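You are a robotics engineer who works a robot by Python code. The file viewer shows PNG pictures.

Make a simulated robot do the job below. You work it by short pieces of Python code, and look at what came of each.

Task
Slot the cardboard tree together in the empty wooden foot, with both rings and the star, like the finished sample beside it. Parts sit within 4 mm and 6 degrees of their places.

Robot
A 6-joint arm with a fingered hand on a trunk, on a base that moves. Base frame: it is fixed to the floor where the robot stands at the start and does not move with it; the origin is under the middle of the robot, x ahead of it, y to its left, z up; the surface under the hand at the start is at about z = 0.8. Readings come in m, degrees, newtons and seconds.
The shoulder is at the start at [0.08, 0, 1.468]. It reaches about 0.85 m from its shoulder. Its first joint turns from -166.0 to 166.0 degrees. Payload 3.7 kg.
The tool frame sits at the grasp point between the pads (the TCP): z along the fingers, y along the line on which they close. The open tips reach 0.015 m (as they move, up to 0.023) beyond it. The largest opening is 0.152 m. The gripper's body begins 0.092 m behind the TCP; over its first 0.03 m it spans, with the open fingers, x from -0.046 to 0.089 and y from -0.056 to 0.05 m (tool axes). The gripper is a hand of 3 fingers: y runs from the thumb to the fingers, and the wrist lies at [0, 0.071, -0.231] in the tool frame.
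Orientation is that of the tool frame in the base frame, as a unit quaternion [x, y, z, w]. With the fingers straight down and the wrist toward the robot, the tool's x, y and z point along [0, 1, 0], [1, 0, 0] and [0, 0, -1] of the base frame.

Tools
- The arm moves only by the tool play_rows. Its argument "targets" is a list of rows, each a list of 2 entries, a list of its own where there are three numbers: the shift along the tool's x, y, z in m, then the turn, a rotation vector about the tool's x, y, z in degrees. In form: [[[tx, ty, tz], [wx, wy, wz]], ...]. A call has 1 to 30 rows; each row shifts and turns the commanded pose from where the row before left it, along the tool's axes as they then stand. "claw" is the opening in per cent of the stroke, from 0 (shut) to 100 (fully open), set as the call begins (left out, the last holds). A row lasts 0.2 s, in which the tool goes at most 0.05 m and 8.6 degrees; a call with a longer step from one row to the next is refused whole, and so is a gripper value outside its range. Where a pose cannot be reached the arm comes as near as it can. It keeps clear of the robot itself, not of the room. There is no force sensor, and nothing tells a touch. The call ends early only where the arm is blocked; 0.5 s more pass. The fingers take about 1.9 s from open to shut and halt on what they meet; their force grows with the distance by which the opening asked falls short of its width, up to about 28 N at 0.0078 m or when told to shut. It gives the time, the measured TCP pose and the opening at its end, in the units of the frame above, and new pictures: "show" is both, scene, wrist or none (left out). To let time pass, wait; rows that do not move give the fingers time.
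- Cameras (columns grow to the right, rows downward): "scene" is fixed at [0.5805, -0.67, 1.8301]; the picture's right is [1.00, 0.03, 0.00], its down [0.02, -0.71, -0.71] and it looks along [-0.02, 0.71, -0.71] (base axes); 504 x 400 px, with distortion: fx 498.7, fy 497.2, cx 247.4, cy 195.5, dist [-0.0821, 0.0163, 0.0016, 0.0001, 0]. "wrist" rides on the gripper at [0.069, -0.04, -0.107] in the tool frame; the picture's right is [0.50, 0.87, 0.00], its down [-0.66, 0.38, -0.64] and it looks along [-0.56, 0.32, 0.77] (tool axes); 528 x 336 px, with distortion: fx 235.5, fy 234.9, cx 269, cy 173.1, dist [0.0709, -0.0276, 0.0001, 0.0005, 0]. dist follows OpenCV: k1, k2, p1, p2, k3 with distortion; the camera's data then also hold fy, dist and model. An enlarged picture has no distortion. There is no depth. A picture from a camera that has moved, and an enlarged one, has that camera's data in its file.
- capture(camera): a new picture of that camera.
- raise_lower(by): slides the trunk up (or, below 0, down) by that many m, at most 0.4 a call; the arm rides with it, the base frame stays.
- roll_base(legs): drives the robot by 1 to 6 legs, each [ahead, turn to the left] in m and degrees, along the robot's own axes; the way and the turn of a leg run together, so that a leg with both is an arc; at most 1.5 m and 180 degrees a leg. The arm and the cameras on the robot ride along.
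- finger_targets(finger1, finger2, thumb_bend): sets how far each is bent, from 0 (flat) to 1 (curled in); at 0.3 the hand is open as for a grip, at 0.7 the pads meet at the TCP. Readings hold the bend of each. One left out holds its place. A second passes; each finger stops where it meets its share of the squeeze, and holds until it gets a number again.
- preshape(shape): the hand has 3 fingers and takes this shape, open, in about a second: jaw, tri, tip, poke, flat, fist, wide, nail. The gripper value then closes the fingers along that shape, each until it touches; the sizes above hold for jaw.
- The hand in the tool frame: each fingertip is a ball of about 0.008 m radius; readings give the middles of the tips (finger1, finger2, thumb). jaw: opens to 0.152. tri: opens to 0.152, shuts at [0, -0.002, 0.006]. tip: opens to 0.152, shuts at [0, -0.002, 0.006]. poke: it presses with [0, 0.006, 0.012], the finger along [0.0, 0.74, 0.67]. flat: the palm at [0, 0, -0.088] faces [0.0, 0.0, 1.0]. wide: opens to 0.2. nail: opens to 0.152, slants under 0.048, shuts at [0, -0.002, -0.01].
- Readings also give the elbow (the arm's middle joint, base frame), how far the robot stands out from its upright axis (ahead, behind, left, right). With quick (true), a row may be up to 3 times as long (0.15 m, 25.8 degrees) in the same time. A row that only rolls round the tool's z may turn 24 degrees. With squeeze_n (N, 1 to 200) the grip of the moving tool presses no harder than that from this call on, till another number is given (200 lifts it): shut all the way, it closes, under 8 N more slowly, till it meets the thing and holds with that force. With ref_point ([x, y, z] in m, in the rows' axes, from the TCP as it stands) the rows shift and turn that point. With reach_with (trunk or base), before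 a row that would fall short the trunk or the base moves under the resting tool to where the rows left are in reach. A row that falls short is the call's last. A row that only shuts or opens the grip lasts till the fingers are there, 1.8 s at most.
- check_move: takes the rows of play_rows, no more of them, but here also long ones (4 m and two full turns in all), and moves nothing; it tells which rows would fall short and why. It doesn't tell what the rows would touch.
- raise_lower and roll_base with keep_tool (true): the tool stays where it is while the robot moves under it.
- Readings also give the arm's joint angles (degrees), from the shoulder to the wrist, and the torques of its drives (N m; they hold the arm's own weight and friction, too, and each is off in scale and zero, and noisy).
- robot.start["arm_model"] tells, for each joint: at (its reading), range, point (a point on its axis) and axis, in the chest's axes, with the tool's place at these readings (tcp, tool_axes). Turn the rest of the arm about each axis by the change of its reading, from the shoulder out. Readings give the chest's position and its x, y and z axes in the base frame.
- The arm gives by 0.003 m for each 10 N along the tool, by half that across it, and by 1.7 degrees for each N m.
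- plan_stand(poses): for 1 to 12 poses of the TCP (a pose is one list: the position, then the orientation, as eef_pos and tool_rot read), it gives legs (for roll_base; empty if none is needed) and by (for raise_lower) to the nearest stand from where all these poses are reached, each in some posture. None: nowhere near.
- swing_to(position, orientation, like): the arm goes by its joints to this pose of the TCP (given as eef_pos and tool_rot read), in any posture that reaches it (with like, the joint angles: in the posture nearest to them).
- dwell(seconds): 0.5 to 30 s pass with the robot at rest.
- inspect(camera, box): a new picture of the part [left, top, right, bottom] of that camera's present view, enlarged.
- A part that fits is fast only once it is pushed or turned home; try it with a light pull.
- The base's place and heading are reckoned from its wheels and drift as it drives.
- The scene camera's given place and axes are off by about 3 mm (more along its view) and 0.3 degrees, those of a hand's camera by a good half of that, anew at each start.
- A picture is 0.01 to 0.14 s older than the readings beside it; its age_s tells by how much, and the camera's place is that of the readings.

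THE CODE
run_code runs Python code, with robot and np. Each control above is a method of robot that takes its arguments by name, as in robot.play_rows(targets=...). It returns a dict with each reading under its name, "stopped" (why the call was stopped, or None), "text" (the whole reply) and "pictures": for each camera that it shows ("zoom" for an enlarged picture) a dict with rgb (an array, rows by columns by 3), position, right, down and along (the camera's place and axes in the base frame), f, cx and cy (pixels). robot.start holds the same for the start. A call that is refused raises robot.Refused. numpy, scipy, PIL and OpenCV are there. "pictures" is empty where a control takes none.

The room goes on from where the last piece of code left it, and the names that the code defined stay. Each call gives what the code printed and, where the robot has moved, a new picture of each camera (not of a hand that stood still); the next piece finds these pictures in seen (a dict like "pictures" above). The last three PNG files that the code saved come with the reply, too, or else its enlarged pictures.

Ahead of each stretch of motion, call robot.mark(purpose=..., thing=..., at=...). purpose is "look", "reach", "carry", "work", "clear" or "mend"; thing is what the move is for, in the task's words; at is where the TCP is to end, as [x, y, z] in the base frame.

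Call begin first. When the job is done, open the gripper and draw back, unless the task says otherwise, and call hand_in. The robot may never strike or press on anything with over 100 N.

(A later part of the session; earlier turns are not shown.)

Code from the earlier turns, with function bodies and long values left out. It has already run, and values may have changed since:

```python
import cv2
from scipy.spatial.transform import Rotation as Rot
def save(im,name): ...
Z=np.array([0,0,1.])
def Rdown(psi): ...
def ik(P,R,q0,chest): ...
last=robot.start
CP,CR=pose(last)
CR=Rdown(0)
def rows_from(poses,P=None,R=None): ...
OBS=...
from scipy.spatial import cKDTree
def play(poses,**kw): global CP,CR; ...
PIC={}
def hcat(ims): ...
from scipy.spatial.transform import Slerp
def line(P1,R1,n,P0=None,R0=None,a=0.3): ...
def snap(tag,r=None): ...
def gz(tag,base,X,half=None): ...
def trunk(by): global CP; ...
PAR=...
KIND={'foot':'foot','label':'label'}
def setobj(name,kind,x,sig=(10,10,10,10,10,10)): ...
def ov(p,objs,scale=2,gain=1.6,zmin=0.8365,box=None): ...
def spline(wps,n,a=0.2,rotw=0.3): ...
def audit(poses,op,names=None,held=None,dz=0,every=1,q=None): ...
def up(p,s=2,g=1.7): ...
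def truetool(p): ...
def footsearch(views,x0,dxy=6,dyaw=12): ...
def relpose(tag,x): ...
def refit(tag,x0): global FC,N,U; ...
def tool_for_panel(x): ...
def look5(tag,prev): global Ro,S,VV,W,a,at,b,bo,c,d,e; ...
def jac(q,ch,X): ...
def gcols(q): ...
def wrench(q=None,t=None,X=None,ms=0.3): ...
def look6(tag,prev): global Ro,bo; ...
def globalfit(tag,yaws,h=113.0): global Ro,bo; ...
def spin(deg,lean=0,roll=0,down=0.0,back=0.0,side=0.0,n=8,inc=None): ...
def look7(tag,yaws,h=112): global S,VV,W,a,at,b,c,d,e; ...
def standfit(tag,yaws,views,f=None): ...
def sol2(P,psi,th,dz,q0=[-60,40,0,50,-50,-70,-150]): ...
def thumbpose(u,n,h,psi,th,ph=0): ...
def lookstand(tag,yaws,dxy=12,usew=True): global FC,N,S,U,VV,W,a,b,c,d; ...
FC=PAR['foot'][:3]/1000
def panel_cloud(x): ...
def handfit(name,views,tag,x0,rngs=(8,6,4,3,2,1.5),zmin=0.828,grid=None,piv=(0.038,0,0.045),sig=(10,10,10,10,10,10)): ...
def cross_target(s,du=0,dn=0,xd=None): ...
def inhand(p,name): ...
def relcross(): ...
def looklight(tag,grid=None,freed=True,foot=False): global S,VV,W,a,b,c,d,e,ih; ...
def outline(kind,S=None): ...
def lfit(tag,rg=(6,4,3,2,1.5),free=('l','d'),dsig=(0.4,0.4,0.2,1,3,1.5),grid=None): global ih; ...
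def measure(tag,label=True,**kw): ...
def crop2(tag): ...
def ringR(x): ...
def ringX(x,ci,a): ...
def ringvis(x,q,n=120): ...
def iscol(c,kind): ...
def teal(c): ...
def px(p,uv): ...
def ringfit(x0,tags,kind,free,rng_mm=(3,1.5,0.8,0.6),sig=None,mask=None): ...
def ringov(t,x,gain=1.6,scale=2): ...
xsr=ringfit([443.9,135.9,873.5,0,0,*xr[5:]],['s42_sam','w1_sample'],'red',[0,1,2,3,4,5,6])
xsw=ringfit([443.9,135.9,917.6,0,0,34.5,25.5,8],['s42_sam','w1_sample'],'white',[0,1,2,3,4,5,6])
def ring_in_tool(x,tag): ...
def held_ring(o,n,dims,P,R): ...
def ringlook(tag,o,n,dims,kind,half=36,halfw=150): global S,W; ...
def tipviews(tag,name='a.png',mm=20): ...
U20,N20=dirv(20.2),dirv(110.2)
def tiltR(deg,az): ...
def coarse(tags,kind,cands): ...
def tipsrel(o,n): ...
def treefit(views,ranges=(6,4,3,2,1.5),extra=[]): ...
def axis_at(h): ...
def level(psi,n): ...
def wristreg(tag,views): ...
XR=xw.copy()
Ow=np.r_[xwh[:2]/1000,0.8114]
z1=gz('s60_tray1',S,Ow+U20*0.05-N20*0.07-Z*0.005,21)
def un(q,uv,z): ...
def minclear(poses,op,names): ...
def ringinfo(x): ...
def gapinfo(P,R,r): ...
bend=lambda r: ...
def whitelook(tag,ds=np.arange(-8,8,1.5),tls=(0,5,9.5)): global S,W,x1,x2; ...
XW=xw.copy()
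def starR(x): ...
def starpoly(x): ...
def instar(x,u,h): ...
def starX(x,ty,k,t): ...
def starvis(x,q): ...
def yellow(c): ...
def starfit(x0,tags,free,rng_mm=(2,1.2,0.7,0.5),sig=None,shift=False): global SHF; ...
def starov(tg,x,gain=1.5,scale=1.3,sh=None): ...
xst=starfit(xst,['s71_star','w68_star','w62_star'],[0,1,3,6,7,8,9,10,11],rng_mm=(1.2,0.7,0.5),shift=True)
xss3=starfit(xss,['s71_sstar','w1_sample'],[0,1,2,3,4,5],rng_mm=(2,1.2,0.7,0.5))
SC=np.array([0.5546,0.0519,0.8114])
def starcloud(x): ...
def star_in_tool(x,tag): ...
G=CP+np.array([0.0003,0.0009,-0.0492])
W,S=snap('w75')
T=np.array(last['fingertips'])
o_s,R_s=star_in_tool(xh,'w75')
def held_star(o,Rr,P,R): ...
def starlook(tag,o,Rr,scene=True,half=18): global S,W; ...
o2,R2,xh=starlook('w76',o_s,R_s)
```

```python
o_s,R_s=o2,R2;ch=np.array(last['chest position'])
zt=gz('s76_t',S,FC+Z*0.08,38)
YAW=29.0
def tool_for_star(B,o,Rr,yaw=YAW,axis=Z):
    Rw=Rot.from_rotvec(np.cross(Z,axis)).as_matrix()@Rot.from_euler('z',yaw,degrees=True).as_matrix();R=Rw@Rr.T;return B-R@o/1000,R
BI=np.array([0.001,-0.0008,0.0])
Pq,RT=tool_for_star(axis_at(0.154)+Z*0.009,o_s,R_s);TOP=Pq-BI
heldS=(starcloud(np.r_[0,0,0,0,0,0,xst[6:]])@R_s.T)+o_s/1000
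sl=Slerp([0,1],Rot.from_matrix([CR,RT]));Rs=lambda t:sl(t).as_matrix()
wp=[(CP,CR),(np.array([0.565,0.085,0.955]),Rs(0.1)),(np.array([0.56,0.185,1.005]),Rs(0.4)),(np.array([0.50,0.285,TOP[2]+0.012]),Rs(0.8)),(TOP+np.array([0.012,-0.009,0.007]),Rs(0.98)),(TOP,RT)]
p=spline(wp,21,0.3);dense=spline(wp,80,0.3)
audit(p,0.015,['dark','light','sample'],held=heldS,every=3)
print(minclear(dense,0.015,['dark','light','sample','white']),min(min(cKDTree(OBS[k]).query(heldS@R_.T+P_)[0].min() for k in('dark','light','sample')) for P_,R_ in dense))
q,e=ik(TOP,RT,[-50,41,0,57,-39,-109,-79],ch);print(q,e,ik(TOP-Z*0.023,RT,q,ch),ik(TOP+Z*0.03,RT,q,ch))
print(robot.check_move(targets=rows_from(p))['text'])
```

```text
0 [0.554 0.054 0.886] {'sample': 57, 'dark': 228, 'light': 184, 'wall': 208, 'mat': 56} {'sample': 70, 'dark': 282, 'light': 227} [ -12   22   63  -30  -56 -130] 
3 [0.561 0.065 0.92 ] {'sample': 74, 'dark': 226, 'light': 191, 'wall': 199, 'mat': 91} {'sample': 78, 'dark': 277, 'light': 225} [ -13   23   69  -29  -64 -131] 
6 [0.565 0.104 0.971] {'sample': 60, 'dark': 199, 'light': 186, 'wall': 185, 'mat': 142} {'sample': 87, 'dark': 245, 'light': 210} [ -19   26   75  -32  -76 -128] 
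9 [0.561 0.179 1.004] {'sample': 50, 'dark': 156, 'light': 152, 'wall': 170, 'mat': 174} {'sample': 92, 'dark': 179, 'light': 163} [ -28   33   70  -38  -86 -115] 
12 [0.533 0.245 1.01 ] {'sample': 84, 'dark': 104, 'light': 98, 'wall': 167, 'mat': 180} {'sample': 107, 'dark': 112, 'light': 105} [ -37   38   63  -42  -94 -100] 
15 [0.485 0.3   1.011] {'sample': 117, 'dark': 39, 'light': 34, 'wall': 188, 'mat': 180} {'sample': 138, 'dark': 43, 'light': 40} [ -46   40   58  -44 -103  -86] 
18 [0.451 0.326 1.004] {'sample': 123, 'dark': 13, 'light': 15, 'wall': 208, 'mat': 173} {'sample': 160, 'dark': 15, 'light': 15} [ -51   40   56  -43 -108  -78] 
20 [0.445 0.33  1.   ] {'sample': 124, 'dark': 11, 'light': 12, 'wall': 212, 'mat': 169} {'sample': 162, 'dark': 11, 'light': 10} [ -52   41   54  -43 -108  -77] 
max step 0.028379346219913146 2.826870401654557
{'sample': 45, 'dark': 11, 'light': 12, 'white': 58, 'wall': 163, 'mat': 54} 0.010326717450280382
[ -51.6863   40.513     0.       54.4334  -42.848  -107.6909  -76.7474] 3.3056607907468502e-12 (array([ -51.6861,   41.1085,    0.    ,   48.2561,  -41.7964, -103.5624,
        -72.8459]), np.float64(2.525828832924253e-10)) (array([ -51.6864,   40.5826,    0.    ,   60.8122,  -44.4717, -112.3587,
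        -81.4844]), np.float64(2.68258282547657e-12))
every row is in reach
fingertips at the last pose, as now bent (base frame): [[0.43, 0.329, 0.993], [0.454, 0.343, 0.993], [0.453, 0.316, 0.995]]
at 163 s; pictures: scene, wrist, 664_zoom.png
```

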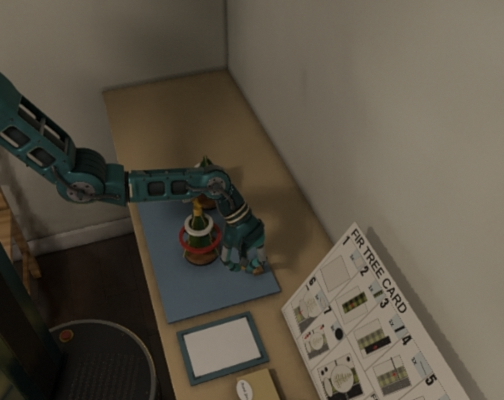

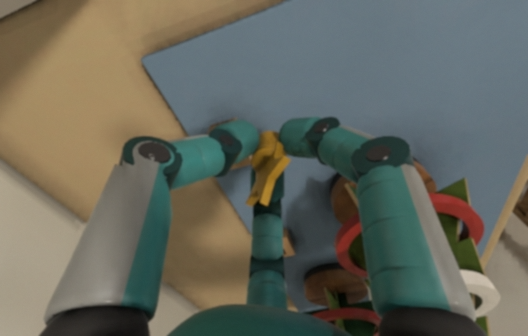

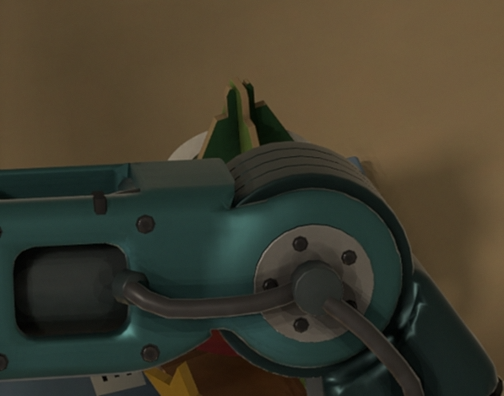

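```python
robot.mark(purpose='carry',thing='star',at=[float(v) for v in TOP])
play(p)
o2,R2,xh=starlook('w77',o_s,R_s);print(last['fingertips']);wrench()
gz('w77_t',W,axis_at(0.12),110);gz('w77_tt',W,axis_at(0.152),50);gz('s77_t',S,FC+Z*0.08,38)
save(hcat([ov(PIC['w77_t'],['d','l'],1.3),ov(PIC['s77_t'],['d','l'],1.3)]),'b.png')
```

```text
stopped None t 167.6 pos [0.445  0.3302 0.9997] err mm [ 0.4 -0.2  0.2] rot err [-0.01  0.09  0.28] w 0.0151 q [-51.5, 40.8, 0.0, 54.0, -42.8, -107.3, -77.0] chest [0.0003, 0.001, 1.4738]
star [445.64 330.93 984.67  29.22  -0.31   0.39   9.8   18.8   29.77  20.14
   8.97   4.04] [(119, 0.34)] 
star base in tool [ 0.25  0.86 14.37] axis tilt [-1.51 -3.63] plate dir in tool 181.01 | world offset [  0.04  -0.06 -14.4 ]
[[0.0137, 0.0084, 0.0062], [-0.0127, 0.0075, 0.0057], [0.0008, -0.0146, 0.0062]]
hand pushes: U 0.2 N 0.3 Z 0.4 | moments U 0.03 N 0.06 Z 0.00
at 168 s; pictures: scene, wrist, a.png, b.png
```

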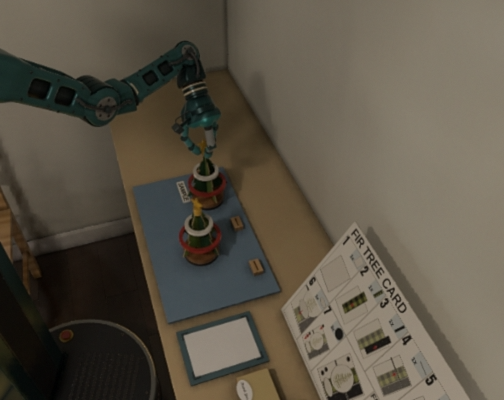

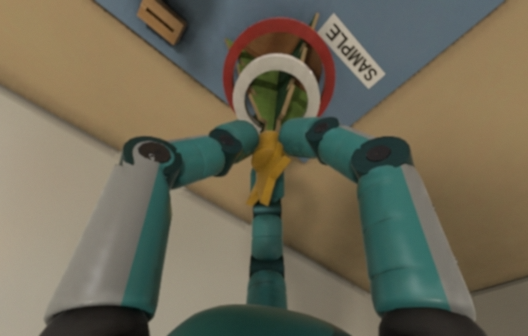

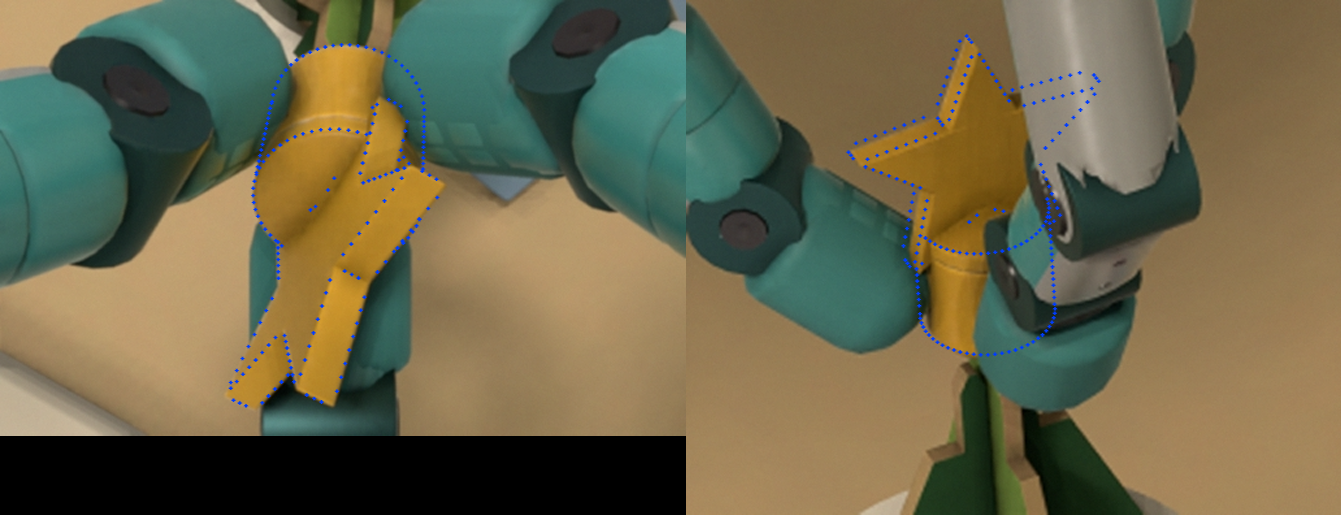

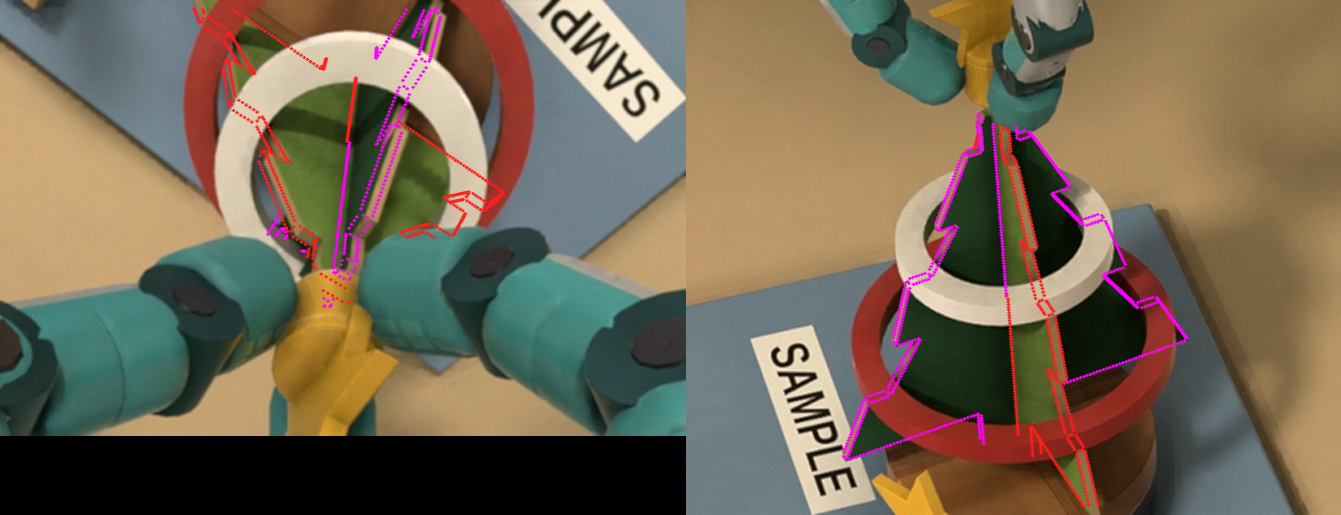

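```python
gz('s77_tt',S,axis_at(0.135),14)
treefit([(PIC['s72_t'],['d','l','foot']),(PIC['s77_t'],['d','l','foot']),(PIC['s77_tt'],['d','l'])],ranges=(4,3,2,1.5))
print('top',axis_at(0.154)*1000)
wristreg('w77',[(PIC['w77_t'],['d','l']),(PIC['w77_tt'],['d','l'])])
print('rings seen from wrist');ringfit(XW,['w77_t'],'white',[0,1,2],rng_mm=(2,1,0.7));ringfit(XR,['w77_t'],'red',[0,1,2],rng_mm=(2,1,0.7))
print('scene');ringfit(XW,['s77_t'],'white',[0,1],rng_mm=(2,1,0.7));ringfit(XR,['s77_t'],'red',[0,1],rng_mm=(2,1,0.7))
x=held_star(o2,R2,*truetool(W));print(x[:6])
xa=starfit(x,['w77_star'],[0,1,2,3,4,5],rng_mm=(1.2,0.7,0.5),sig=[3,3,1,10,5,5,1,1,1,1,1,1])
xb=starfit(xa,['w77_ss'],[0,1],rng_mm=(2,1.2,0.7,0.5))
xc=starfit(xa,['w77_star','w77_ss'],[0,1,2,3,4,5],rng_mm=(1.2,0.7,0.5))
save(hcat([ov(PIC['w77_tt'],['d','l'],1.3),ov(PIC['s77_tt'],['d','l'],1.3)]),'b.png')
save(hcat([starov('w77_star',xc),starov('w77_ss',xc)]),'a.png')
```

```text
[(0, 'd', 560, 0.24), (0, 'l', 324, 0.31), (0, 'foot', 63, 0.76), (1, 'd', 525, 0.24), (1, 'l', 285, 0.3), (1, 'foot', 51, 0.7), (2, 'd', 249, 0.5), (2, 'l', 103, 0.49)]
d [445.89 330.1  822.02  28.68   0.11  -0.02] +- [0.07 0.16 0.12 0.09 0.05 0.04]
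l [445.79 329.26 821.91 118.66   0.21   0.1 ] +- [0.1  0.36 0.12 0.09 0.06 0.16]
light bottom in dark frame u -0.49 n -0.68 s -0.10 | axis slope deg u 0.24 n 0.21 | yaw -0.03 | at dark top [ 0.14 -0.12] at slot root [-0.18 -0.4 ]
d along31 0.50 along121 -0.30 up -13.34 | yaw -0.90 tilt 0.11 roll -0.02
l along31 -0.00 along121 -0.98 up -13.44 | yaw 89.07 tilt 0.21 roll 0.10
top [446.0664 329.8005 975.9651]
[(0, 'd', 275, 0.29), (0, 'l', 289, 0.34), (1, 'd', 118, 0.24), (1, 'l', 60, 0.47)]
w77 [-1.37  0.26 -0.02  0.26 -0.1   0.18] +- [0.12 0.16 0.43 0.05 0.05 0.05]
rings seen from wrist
white [445.94 328.81 917.18  -0.91  -0.04  34.64  25.49   7.98] [(220, 0.32)]
red [446.34 329.84 872.41  -0.11   0.05  52.51  43.51   8.12] [(114, 0.19)]
scene
white [445.69 328.68 917.78  -0.91  -0.04  34.64  25.49   7.98] [(167, 0.25)]
red [446.05 330.04 873.29  -0.11   0.05  52.51  43.51   8.12] [(180, 0.19)]
[446.8357 329.8246 984.6058  28.9979  -0.5032   0.5447]
star [446.8  329.77 984.73  29.1   -0.51   0.52   9.8   18.8   29.77  20.14
   8.97   4.04] [(117, 0.31)] 
star [446.36 329.85 984.73  29.1   -0.51   0.52   9.8   18.8   29.77  20.14
   8.97   4.04] [(92, 0.56)] 
star [446.75 329.63 985.18  28.85  -0.14   0.14   9.8   18.8   29.77  20.14
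   8.97   4.04] [(116, 0.47), (95, 0.45)]
at 168 s; pictures: b.png, a.png
```

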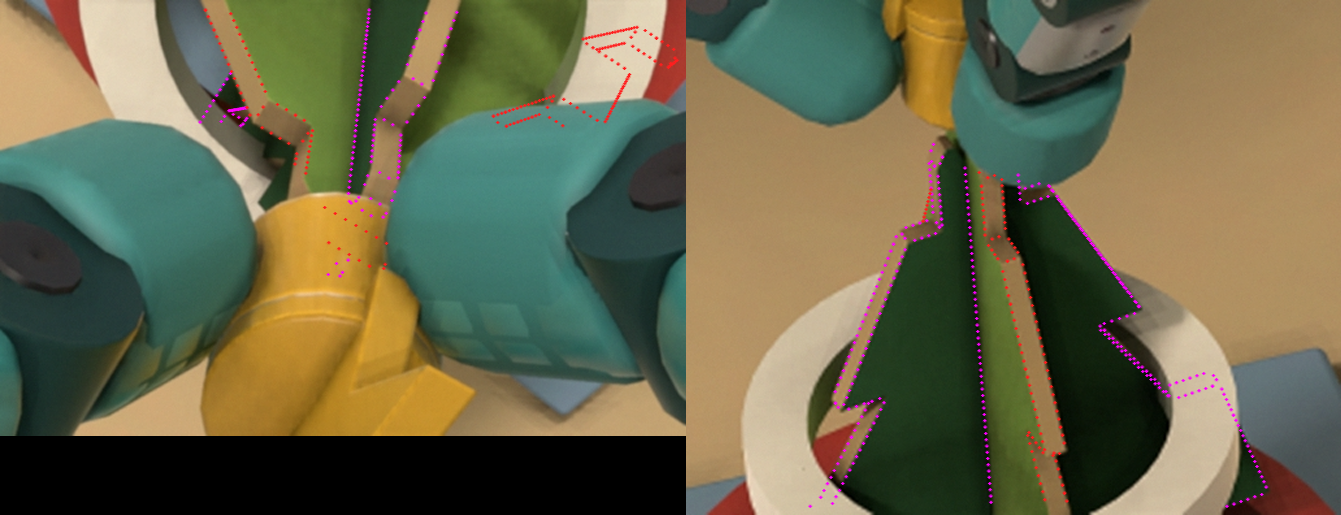

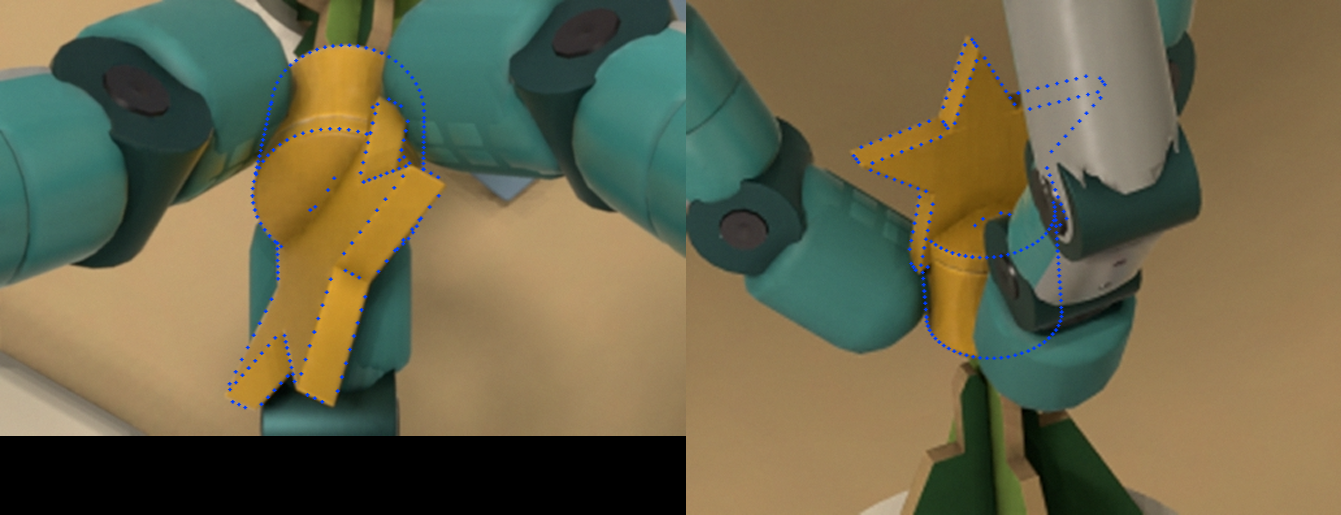

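```python
robot.mark(purpose='carry',thing='star',at=[float(v) for v in CP-Z*0.023])
o_s,R_s=o2,R2
trunk(-0.015);wrench()
def starcheck(tag):
    global o2,R2
    o2,R2,x=starlook(tag,o2,R2);gz(tag+'_t',W,axis_at(0.12),110);gz(tag+'_st',S,FC+Z*0.08,38)
    treefit([(PIC[tag+'_st'],['d','l','foot'])],ranges=(4,3,2,1.5));print('top',axis_at(0.154)*1000)
    wristreg(tag,[(PIC[tag+'_t'],['d','l'])]);x=held_star(o2,R2,*truetool(W))
    x=starfit(x,[tag+'_star',tag+'_ss'],[0,1,2,3,4,5],rng_mm=(2,1.2,0.7,0.5))
    save(hcat([starov(tag+'_star',x),starov(tag+'_ss',x)]),'a.png');return x
xc=starcheck('w78')
```

```text
stopped None t 168.5 pos [0.4454 0.3312 0.9846] err mm [0.8 0.8 0.1] rot err [-0.01  0.1   0.39] w 0.0151 q [-51.6, 40.8, 0.0, 54.0, -42.8, -107.3, -77.0] chest [-0.0007, 0.0006, 1.4598]
hand pushes: U 0.5 N 0.1 Z -0.7 | moments U -0.03 N 0.01 Z -0.04
star [445.91 330.54 970.94  29.33  -0.41   0.43   9.8   18.8   29.77  20.14
   8.97   4.04] [(120, 0.33)] 
star base in tool [ 0.32  0.8  14.3 ] axis tilt [-1.51 -3.55] plate dir in tool 180.86 | world offset [ -0.01  -0.15 -14.32]
[(0, 'd', 464, 0.26), (0, 'l', 261, 0.29), (0, 'foot', 51, 0.67)]
d [445.88 329.98 822.03  28.84   0.01   0.02] +- [0.11 0.19 0.12 0.15 0.11 0.07]
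l [445.77 329.23 821.91 118.7    0.12   0.01] +- [0.14 0.43 0.12 0.14 0.1  0.25]
light bottom in dark frame u -0.46 n -0.60 s -0.12 | axis slope deg u 0.10 n 0.02 | yaw -0.14 | at dark top [-0.2  -0.54] at slot root [-0.33 -0.57]
d along31 0.43 along121 -0.40 up -13.33 | yaw -0.75 tilt 0.01 roll 0.02
l along31 -0.03 along121 -1.00 up -13.44 | yaw 89.12 tilt 0.12 roll 0.01
top [445.9916 329.6992 975.9706]
[(0, 'd', 205, 0.43), (0, 'l', 231, 0.32)]
w78 [-0.27  0.52  0.39  0.26 -0.12  0.07] +- [0.22 0.32 0.54 0.11 0.08 0.08]
star [446.74 330.55 970.2   28.9   -0.29  -0.19   9.8   18.8   29.77  20.14
   8.97   4.04] [(118, 0.42), (93, 0.42)]
at 169 s; pictures: scene, wrist, a.png
```

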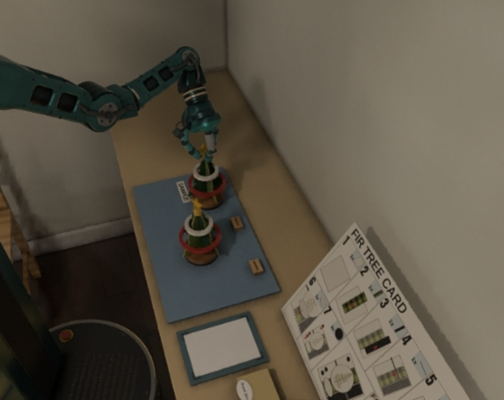

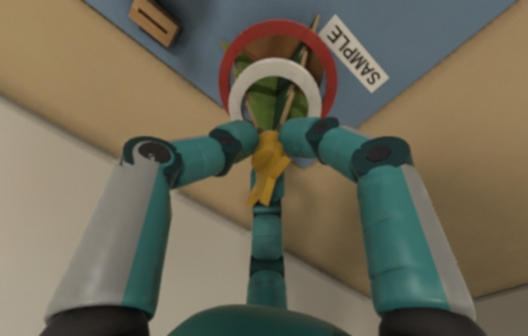

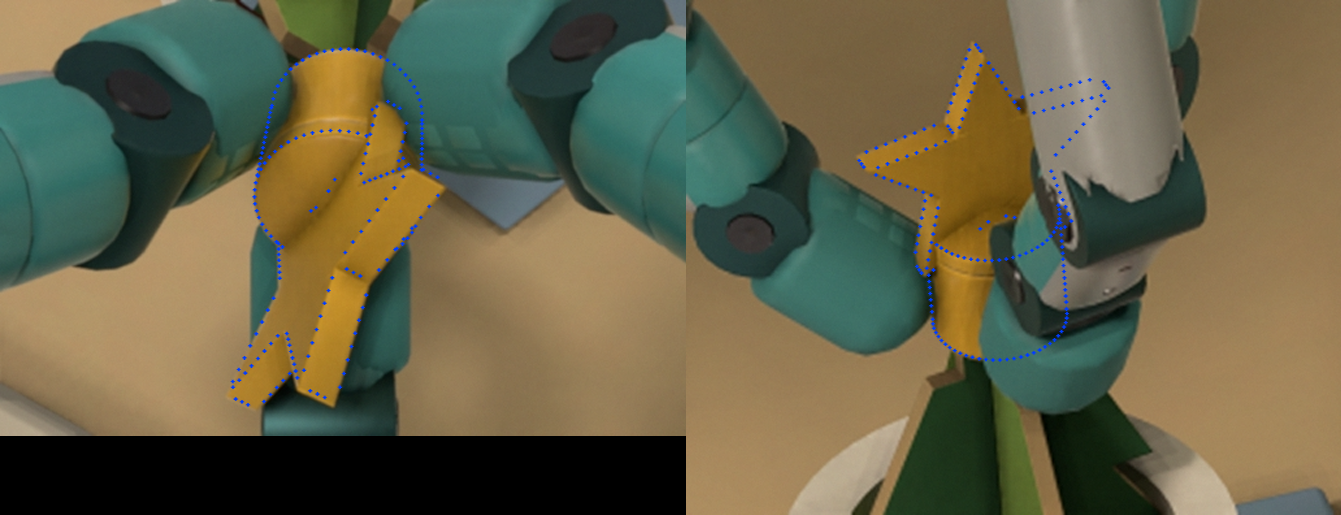

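```python
robot.mark(purpose='work',thing='star: press home on the treetop',at=[float(v) for v in CP-Z*0.0088])
trunk(-0.0088);wrench()
xc=starcheck('w79')
```

```text
stopped None t 169.3 pos [0.4462 0.3297 0.9768] err mm [ 1.6 -0.7  1.1] rot err [-0.01  0.1   0.39] w 0.0145 q [-51.6, 40.9, 0.0, 53.4, -42.7, -107.0, -76.6] chest [0.0004, -0.0003, 1.4526]
hand pushes: U 0.5 N 0.1 Z -2.4 | moments U -0.03 N 0.01 Z -0.03
star [445.77 330.69 961.86  29.31  -0.45   0.3    9.8   18.8   29.77  20.14
   8.97   4.04] [(120, 0.33)] 
star base in tool [ 0.36  0.88 14.25] axis tilt [-1.54 -3.41] plate dir in tool 180.99 | world offset [ -0.06  -0.07 -14.29]
[(0, 'd', 434, 0.26), (0, 'l', 240, 0.28), (0, 'foot', 53, 0.72)]
d [445.94 329.97 822.04  28.81  -0.08   0.08] +- [0.11 0.19 0.12 0.15 0.12 0.08]
l [445.77 329.25 821.92 118.67   0.25   0.09] +- [0.15 0.44 0.12 0.15 0.11 0.27]
light bottom in dark frame u -0.49 n -0.55 s -0.13 | axis slope deg u 0.17 n 0.01 | yaw -0.14 | at dark top [-0.04 -0.51] at slot root [-0.27 -0.53]
d along31 0.47 along121 -0.43 up -13.31 | yaw -0.77 tilt -0.08 roll 0.08
l along31 -0.03 along121 -0.98 up -13.44 | yaw 89.09 tilt 0.25 roll 0.09
top [446.1312 330.0273 975.9782]
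[(0, 'd', 164, 0.33), (0, 'l', 217, 0.31)]
w79 [-0.34  1.09  0.03  0.32 -0.1   0.05] +- [0.23 0.35 0.48 0.11 0.09 0.09]
star [446.42 330.57 962.18  29.08  -0.53   0.06   9.8   18.8   29.77  20.14
   8.97   4.04] [(117, 0.46), (86, 0.48)]
at 169 s; pictures: scene, wrist, a.png
```

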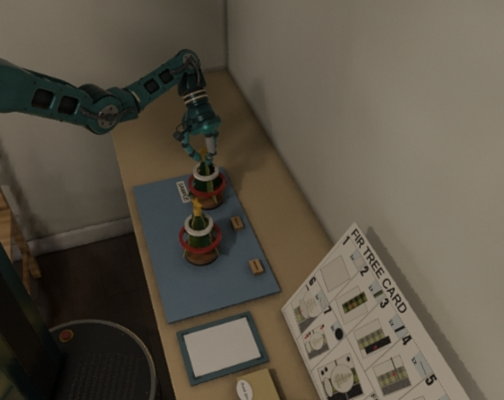

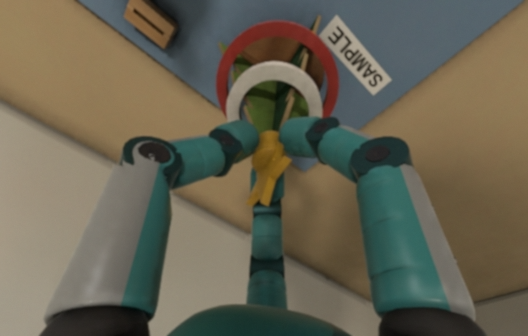

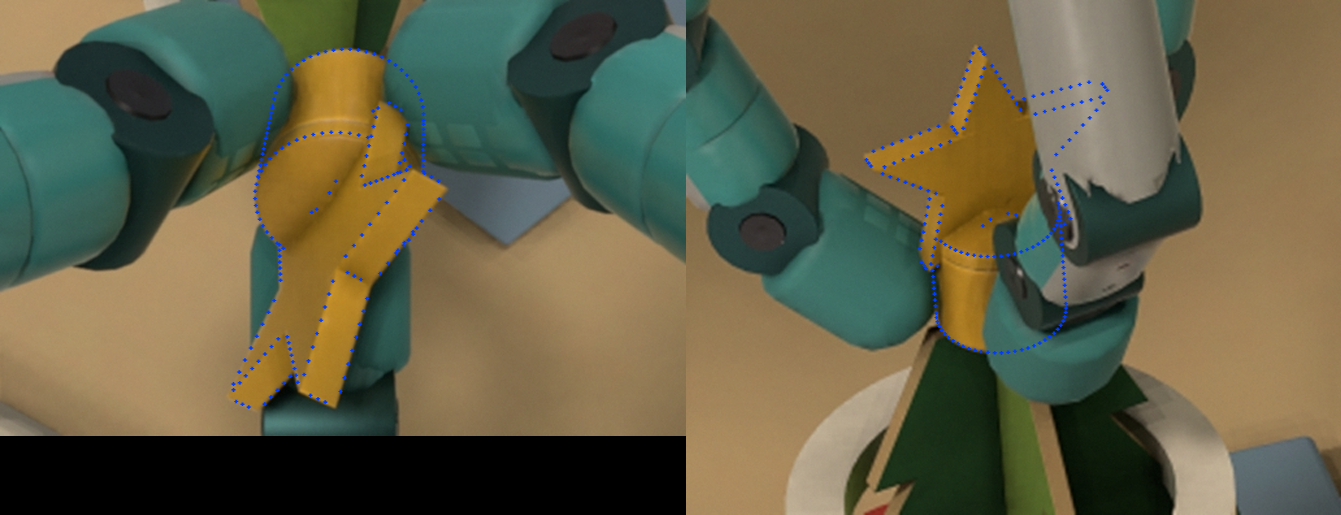

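```python
robot.mark(purpose='clear',thing='star',at=[float(v) for v in CP])
play([(CP.copy(),CR.copy())],claw=48,squeeze_n=200);print(last['fingertips'])
W,S=snap('w80');PAR['w80']=PAR['w79'].copy();X=xc[:3]/1000;gz('w80_star',W,X+Z*0.022,72);gz('w80_ss',S,X+Z*0.015,16);gz('w80_t',W,axis_at(0.12),110)
wristreg('w80',[(PIC['w80_t'],['d','l'])])
XS=starfit(xc,['w80_star','w80_ss'],[0,1,2,3,4,5],rng_mm=(2,1.2,0.7,0.5))
save(hcat([starov('w80_star',XS),starov('w80_ss',XS)]),'a.png')
OBS['star']=starcloud(XS);ch=np.array(last['chest position'])
END=np.array([0.345,0.375,1.085])
wp=[(CP,CR),(CP+Z*0.03,Rot.from_euler('z',8,degrees=True).as_matrix()@CR),(np.array([0.44,0.333,1.05]),tiltR(2,200)@Rdown(146)),(np.array([0.40,0.35,1.078]),tiltR(6,210)@Rdown(165)),(END,tiltR(10,215)@Rdown(178))]
p=spline(wp,13,0.3);audit(p,0.073,['star','dark','light','white'],every=2);print(minclear(spline(wp,60,0.3),0.073,['star','dark','light','white','sample']))
print(robot.check_move(targets=rows_from(p))['text'])
```

```text
stopped None t 170.8 pos [0.4462 0.331  0.9762] err mm [1.6 0.6 0.5] rot err [-0.01  0.1   0.39] w 0.072 q [-51.6, 40.8, 0.0, 53.3, -42.6, -106.8, -76.5] chest [0.0007, -0.0001, 1.4526]
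[[0.0377, 0.0219, 0.0065], [-0.0373, 0.0219, 0.0061], [0.0, -0.0453, 0.0058]]
[(0, 'd', 174, 0.27), (0, 'l', 273, 0.38)]
w80 [ 0.01  1.82 -0.58  0.28 -0.06  0.02] +- [0.21 0.34 0.49 0.12 0.08 0.09]
star [446.36 330.47 962.13  29.05  -0.23  -0.06   9.8   18.8   29.77  20.14
   8.97   4.04] [(162, 0.43), (151, 0.43)] 
0 [0.445 0.33  0.979] {'dark': 27, 'star': 23, 'light': 25, 'white': 36, 'wall': 205, 'mat': 147}  [ -52   40   55  -43 -107  -77] 
2 [0.445 0.33  1.003] {'dark': 35, 'star': 18, 'light': 35, 'white': 60, 'wall': 210, 'mat': 171}  [ -52   38   64  -45 -108  -87] 
4 [0.442 0.332 1.038] {'dark': 59, 'star': 33, 'light': 58, 'white': 95, 'wall': 224, 'mat': 206}  [ -52   36   78  -44 -107 -104] 
6 [0.43  0.338 1.064] {'dark': 78, 'star': 44, 'light': 77, 'white': 121, 'wall': 222, 'mat': 232}  [ -53   33   89  -42 -105 -117] 
8 [0.395 0.352 1.079] {'dark': 93, 'star': 56, 'light': 93, 'white': 140, 'wall': 243, 'mat': 245}  [ -58   28  100  -41 -103 -126] 
10 [0.359 0.369 1.085] {'dark': 112, 'star': 80, 'light': 110, 'white': 150, 'wall': 268, 'mat': 248}  [ -63   25  106  -42 -101 -129] 
12 [0.345 0.375 1.085] {'dark': 120, 'star': 91, 'light': 119, 'white': 154, 'wall': 279, 'mat': 248}  [ -66   24  107  -42 -100 -130] 
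max step 0.021793509666418055 7.094065211305824
{'sample': 113, 'dark': 26, 'star': 18, 'light': 24, 'white': 33, 'wall': 204, 'mat': 144}
every row is in reach
fingertips at the last pose, as now bent (base frame): [[0.324, 0.337, 1.073], [0.326, 0.414, 1.081], [0.391, 0.373, 1.086]]
at 171 s; pictures: scene, wrist, a.png
```

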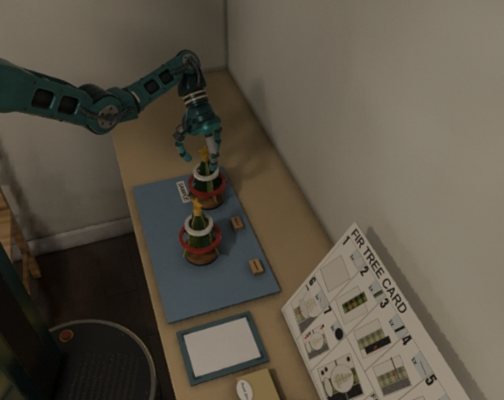

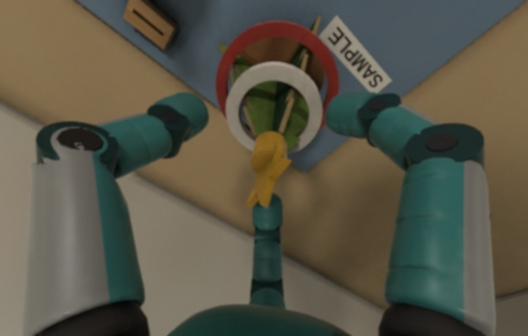

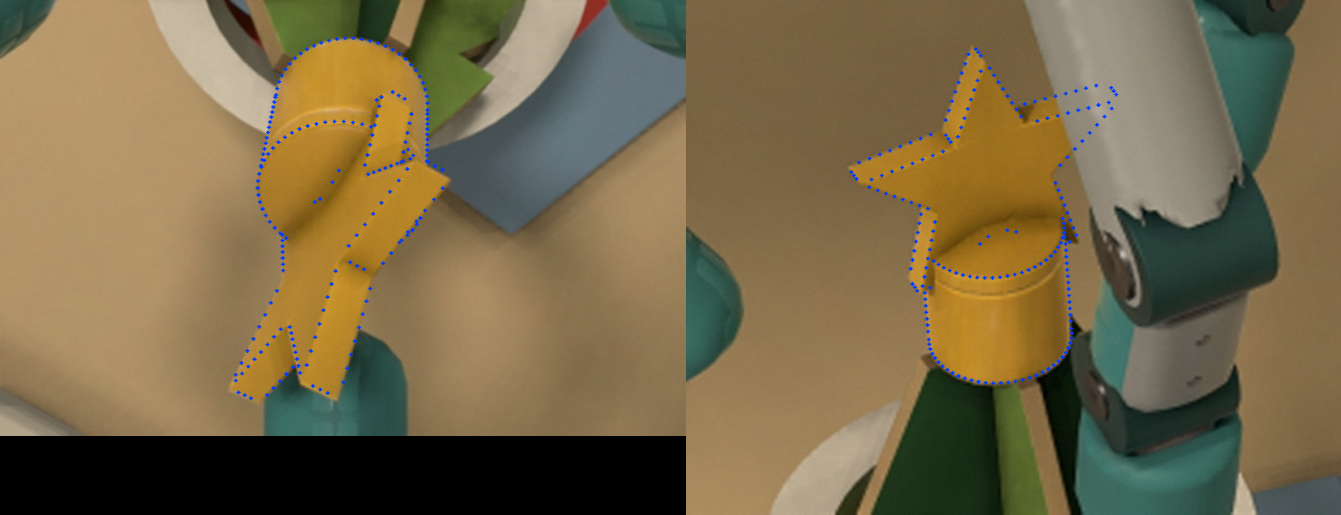

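```python
print(minclear(spline(wp,40,0.3),0.152,['star','dark','light','white','sample']))
robot.mark(purpose='clear',thing='finished tree',at=[float(v) for v in END])
play(p,claw=100)
W,S=snap('w81');zt=gz('s81_t',S,FC+Z*0.085,46);gz('s81_top',S,XS[:3]/1000+Z*0.015,16);gz('s81_foot',S,FC,22);zs=gz('s81_sam',S,[0.4439,0.1359,0.915],46);gz('s81_r',S,FC+Z*0.06,30)
setobj('foot',KIND['foot'],PAR['foot'],(1,1,0.05,2,0.01,0.01,0.01))
treefit([(zt,['d','l','foot']),(PIC['s81_foot'],['d','l','foot'])],ranges=(4,3,2,1.5),extra=['foot'])
fr=ringfit(XR,['s81_r'],'red',[0,1,3,4],rng_mm=(2,1,0.7));fw=ringfit(XW,['s81_r'],'white',[0,1,3,4],rng_mm=(2,1,0.7))
fs=starfit(XS,['s81_top'],[0,1,3,4,5],rng_mm=(1.2,0.7,0.5))
B0=PAR['d'][:3];S0_=PAR['sd'][:3]
for nm,a_,b_ in (('red',fr,xsr),('white',fw,xsw),('star',fs,xss3)): print(nm,'mine',np.round(a_[:3]-B0,1),'sample',np.round(b_[:3]-S0_,1))
print('star yaw vs dark',fs[3]-PAR['d'][3],'sample',xss3[3]-PAR['sd'][3])
print('sample now');ringfit(xsr,['s81_sam'],'red',[0,1],rng_mm=(2,1,0.7));ringfit(xsw,['s81_sam'],'white',[0,1],rng_mm=(2,1,0.7))
z1b=gz('s81_tray',S,Ow+U20*0.05-N20*0.07-Z*0.005,21);print('tray picture change',np.abs(cv2.GaussianBlur(z1b['rgb'],(0,0),2).astype(float)/z1b['rgb'].mean()-cv2.GaussianBlur(z1['rgb'],(0,0),2).astype(float)/z1['rgb'].mean()).max())
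save(hcat([up(zt,1.4,1.7),up(zs,1.4,1.7)]),'a.png');save(hcat([up(z1,1,1.6),up(z1b,1,1.6),ov(PIC['s81_foot'],['d','l','foot'],1)]),'b.png')
```

```text
{'sample': 98, 'dark': 62, 'star': 47, 'light': 61, 'white': 54, 'wall': 192, 'mat': 142}
stopped None t 173.9 pos [0.3451 0.3756 1.0856] err mm [0.1 0.6 0.6] rot err [-0.21 -0.02  0.11] w 0.152 q [-65.4, 24.0, 0.0, 107.6, -41.9, -100.1, -130.2] chest [0.0007, -0.0, 1.4526]
[(0, 'd', 502, 0.24), (0, 'l', 297, 0.36), (0, 'foot', 89, 0.31), (1, 'd', 200, 0.31), (1, 'l', 185, 0.24), (1, 'foot', 82, 0.35)]
d [445.9  329.89 822.07  28.83   0.01  -0.05] +- [0.08 0.15 0.12 0.1  0.1  0.07]
l [445.9  329.33 821.92 118.72   0.08   0.02] +- [0.11 0.38 0.12 0.08 0.09 0.23]
foot [445.71 330.13 835.36  29.6   14.41   1.6   45.03] +- [0.06 0.11 0.05 1.88 0.01 0.01 0.01]
light bottom in dark frame u -0.28 n -0.49 s -0.15 | axis slope deg u 0.12 n 0.02 | yaw -0.10 | at dark top [ 0.05 -0.43] at slot root [-0.12 -0.46]
d along31 0.05 along121 -0.30 up -13.29 | yaw -0.77 tilt 0.01 roll -0.05
l along31 -0.24 along121 -0.79 up -13.44 | yaw 89.13 tilt 0.08 roll 0.02
red [446.13 330.11 873.29   0.1    0.04  52.51  43.51   8.12] [(175, 0.13)]
white [445.75 328.97 917.78  -0.16   0.15  34.64  25.49   7.98] [(167, 0.14)]
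star [446.37 330.08 962.13  29.58  -0.63  -0.07   9.8   18.8   29.77  20.14
   8.97   4.04] [(172, 0.44)] 
red mine [ 0.2  0.2 51.2] sample [ 0.3 -0.1 52. ]
white mine [-0.2 -0.9 95.7] sample [ 0.2  0.1 96.2]
star mine [  0.5   0.2 140.1] sample [  0.4   0.3 140.6]
star yaw vs dark 0.7559392567142957 sample 0.30704914750653955
sample now
red [444.15 135.65 873.32  -0.03  -0.    52.58  43.52   8.12] [(216, 0.17)]
white [444.14 135.9  917.53   0.1    0.02  34.66  25.4    8.  ] [(220, 0.14)]
tray picture change 0.813577646281689
at 174 s; pictures: scene, wrist, a.png, b.png
```

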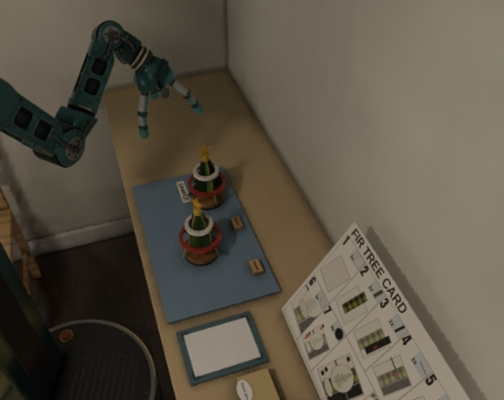

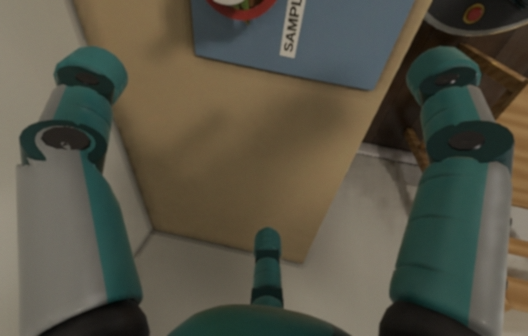

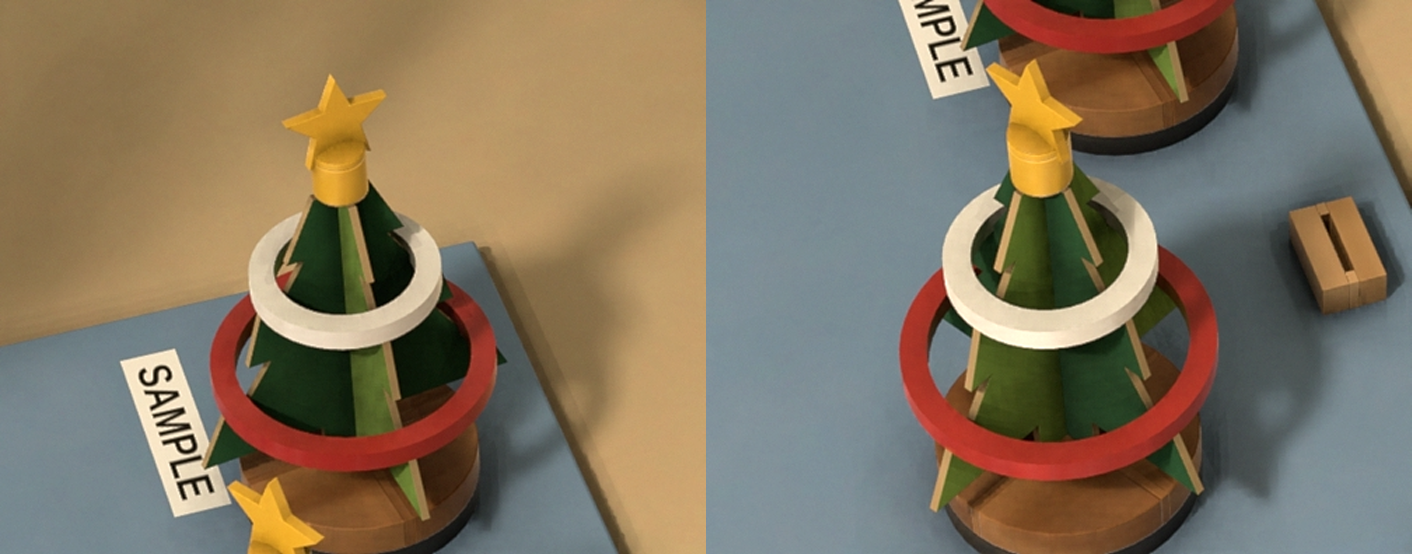

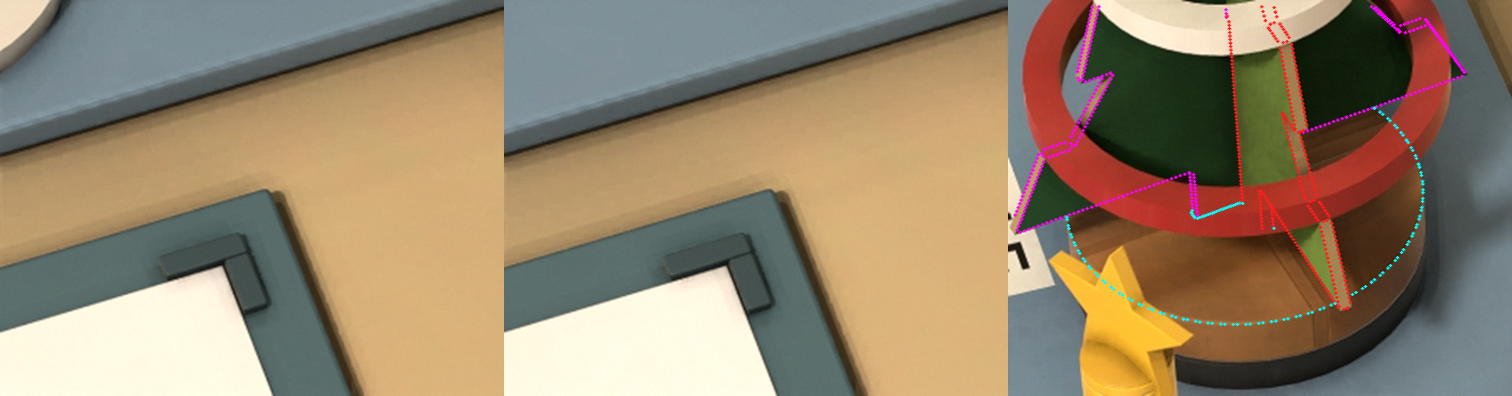

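Request:
hand_in()

```text
Handed in.
```

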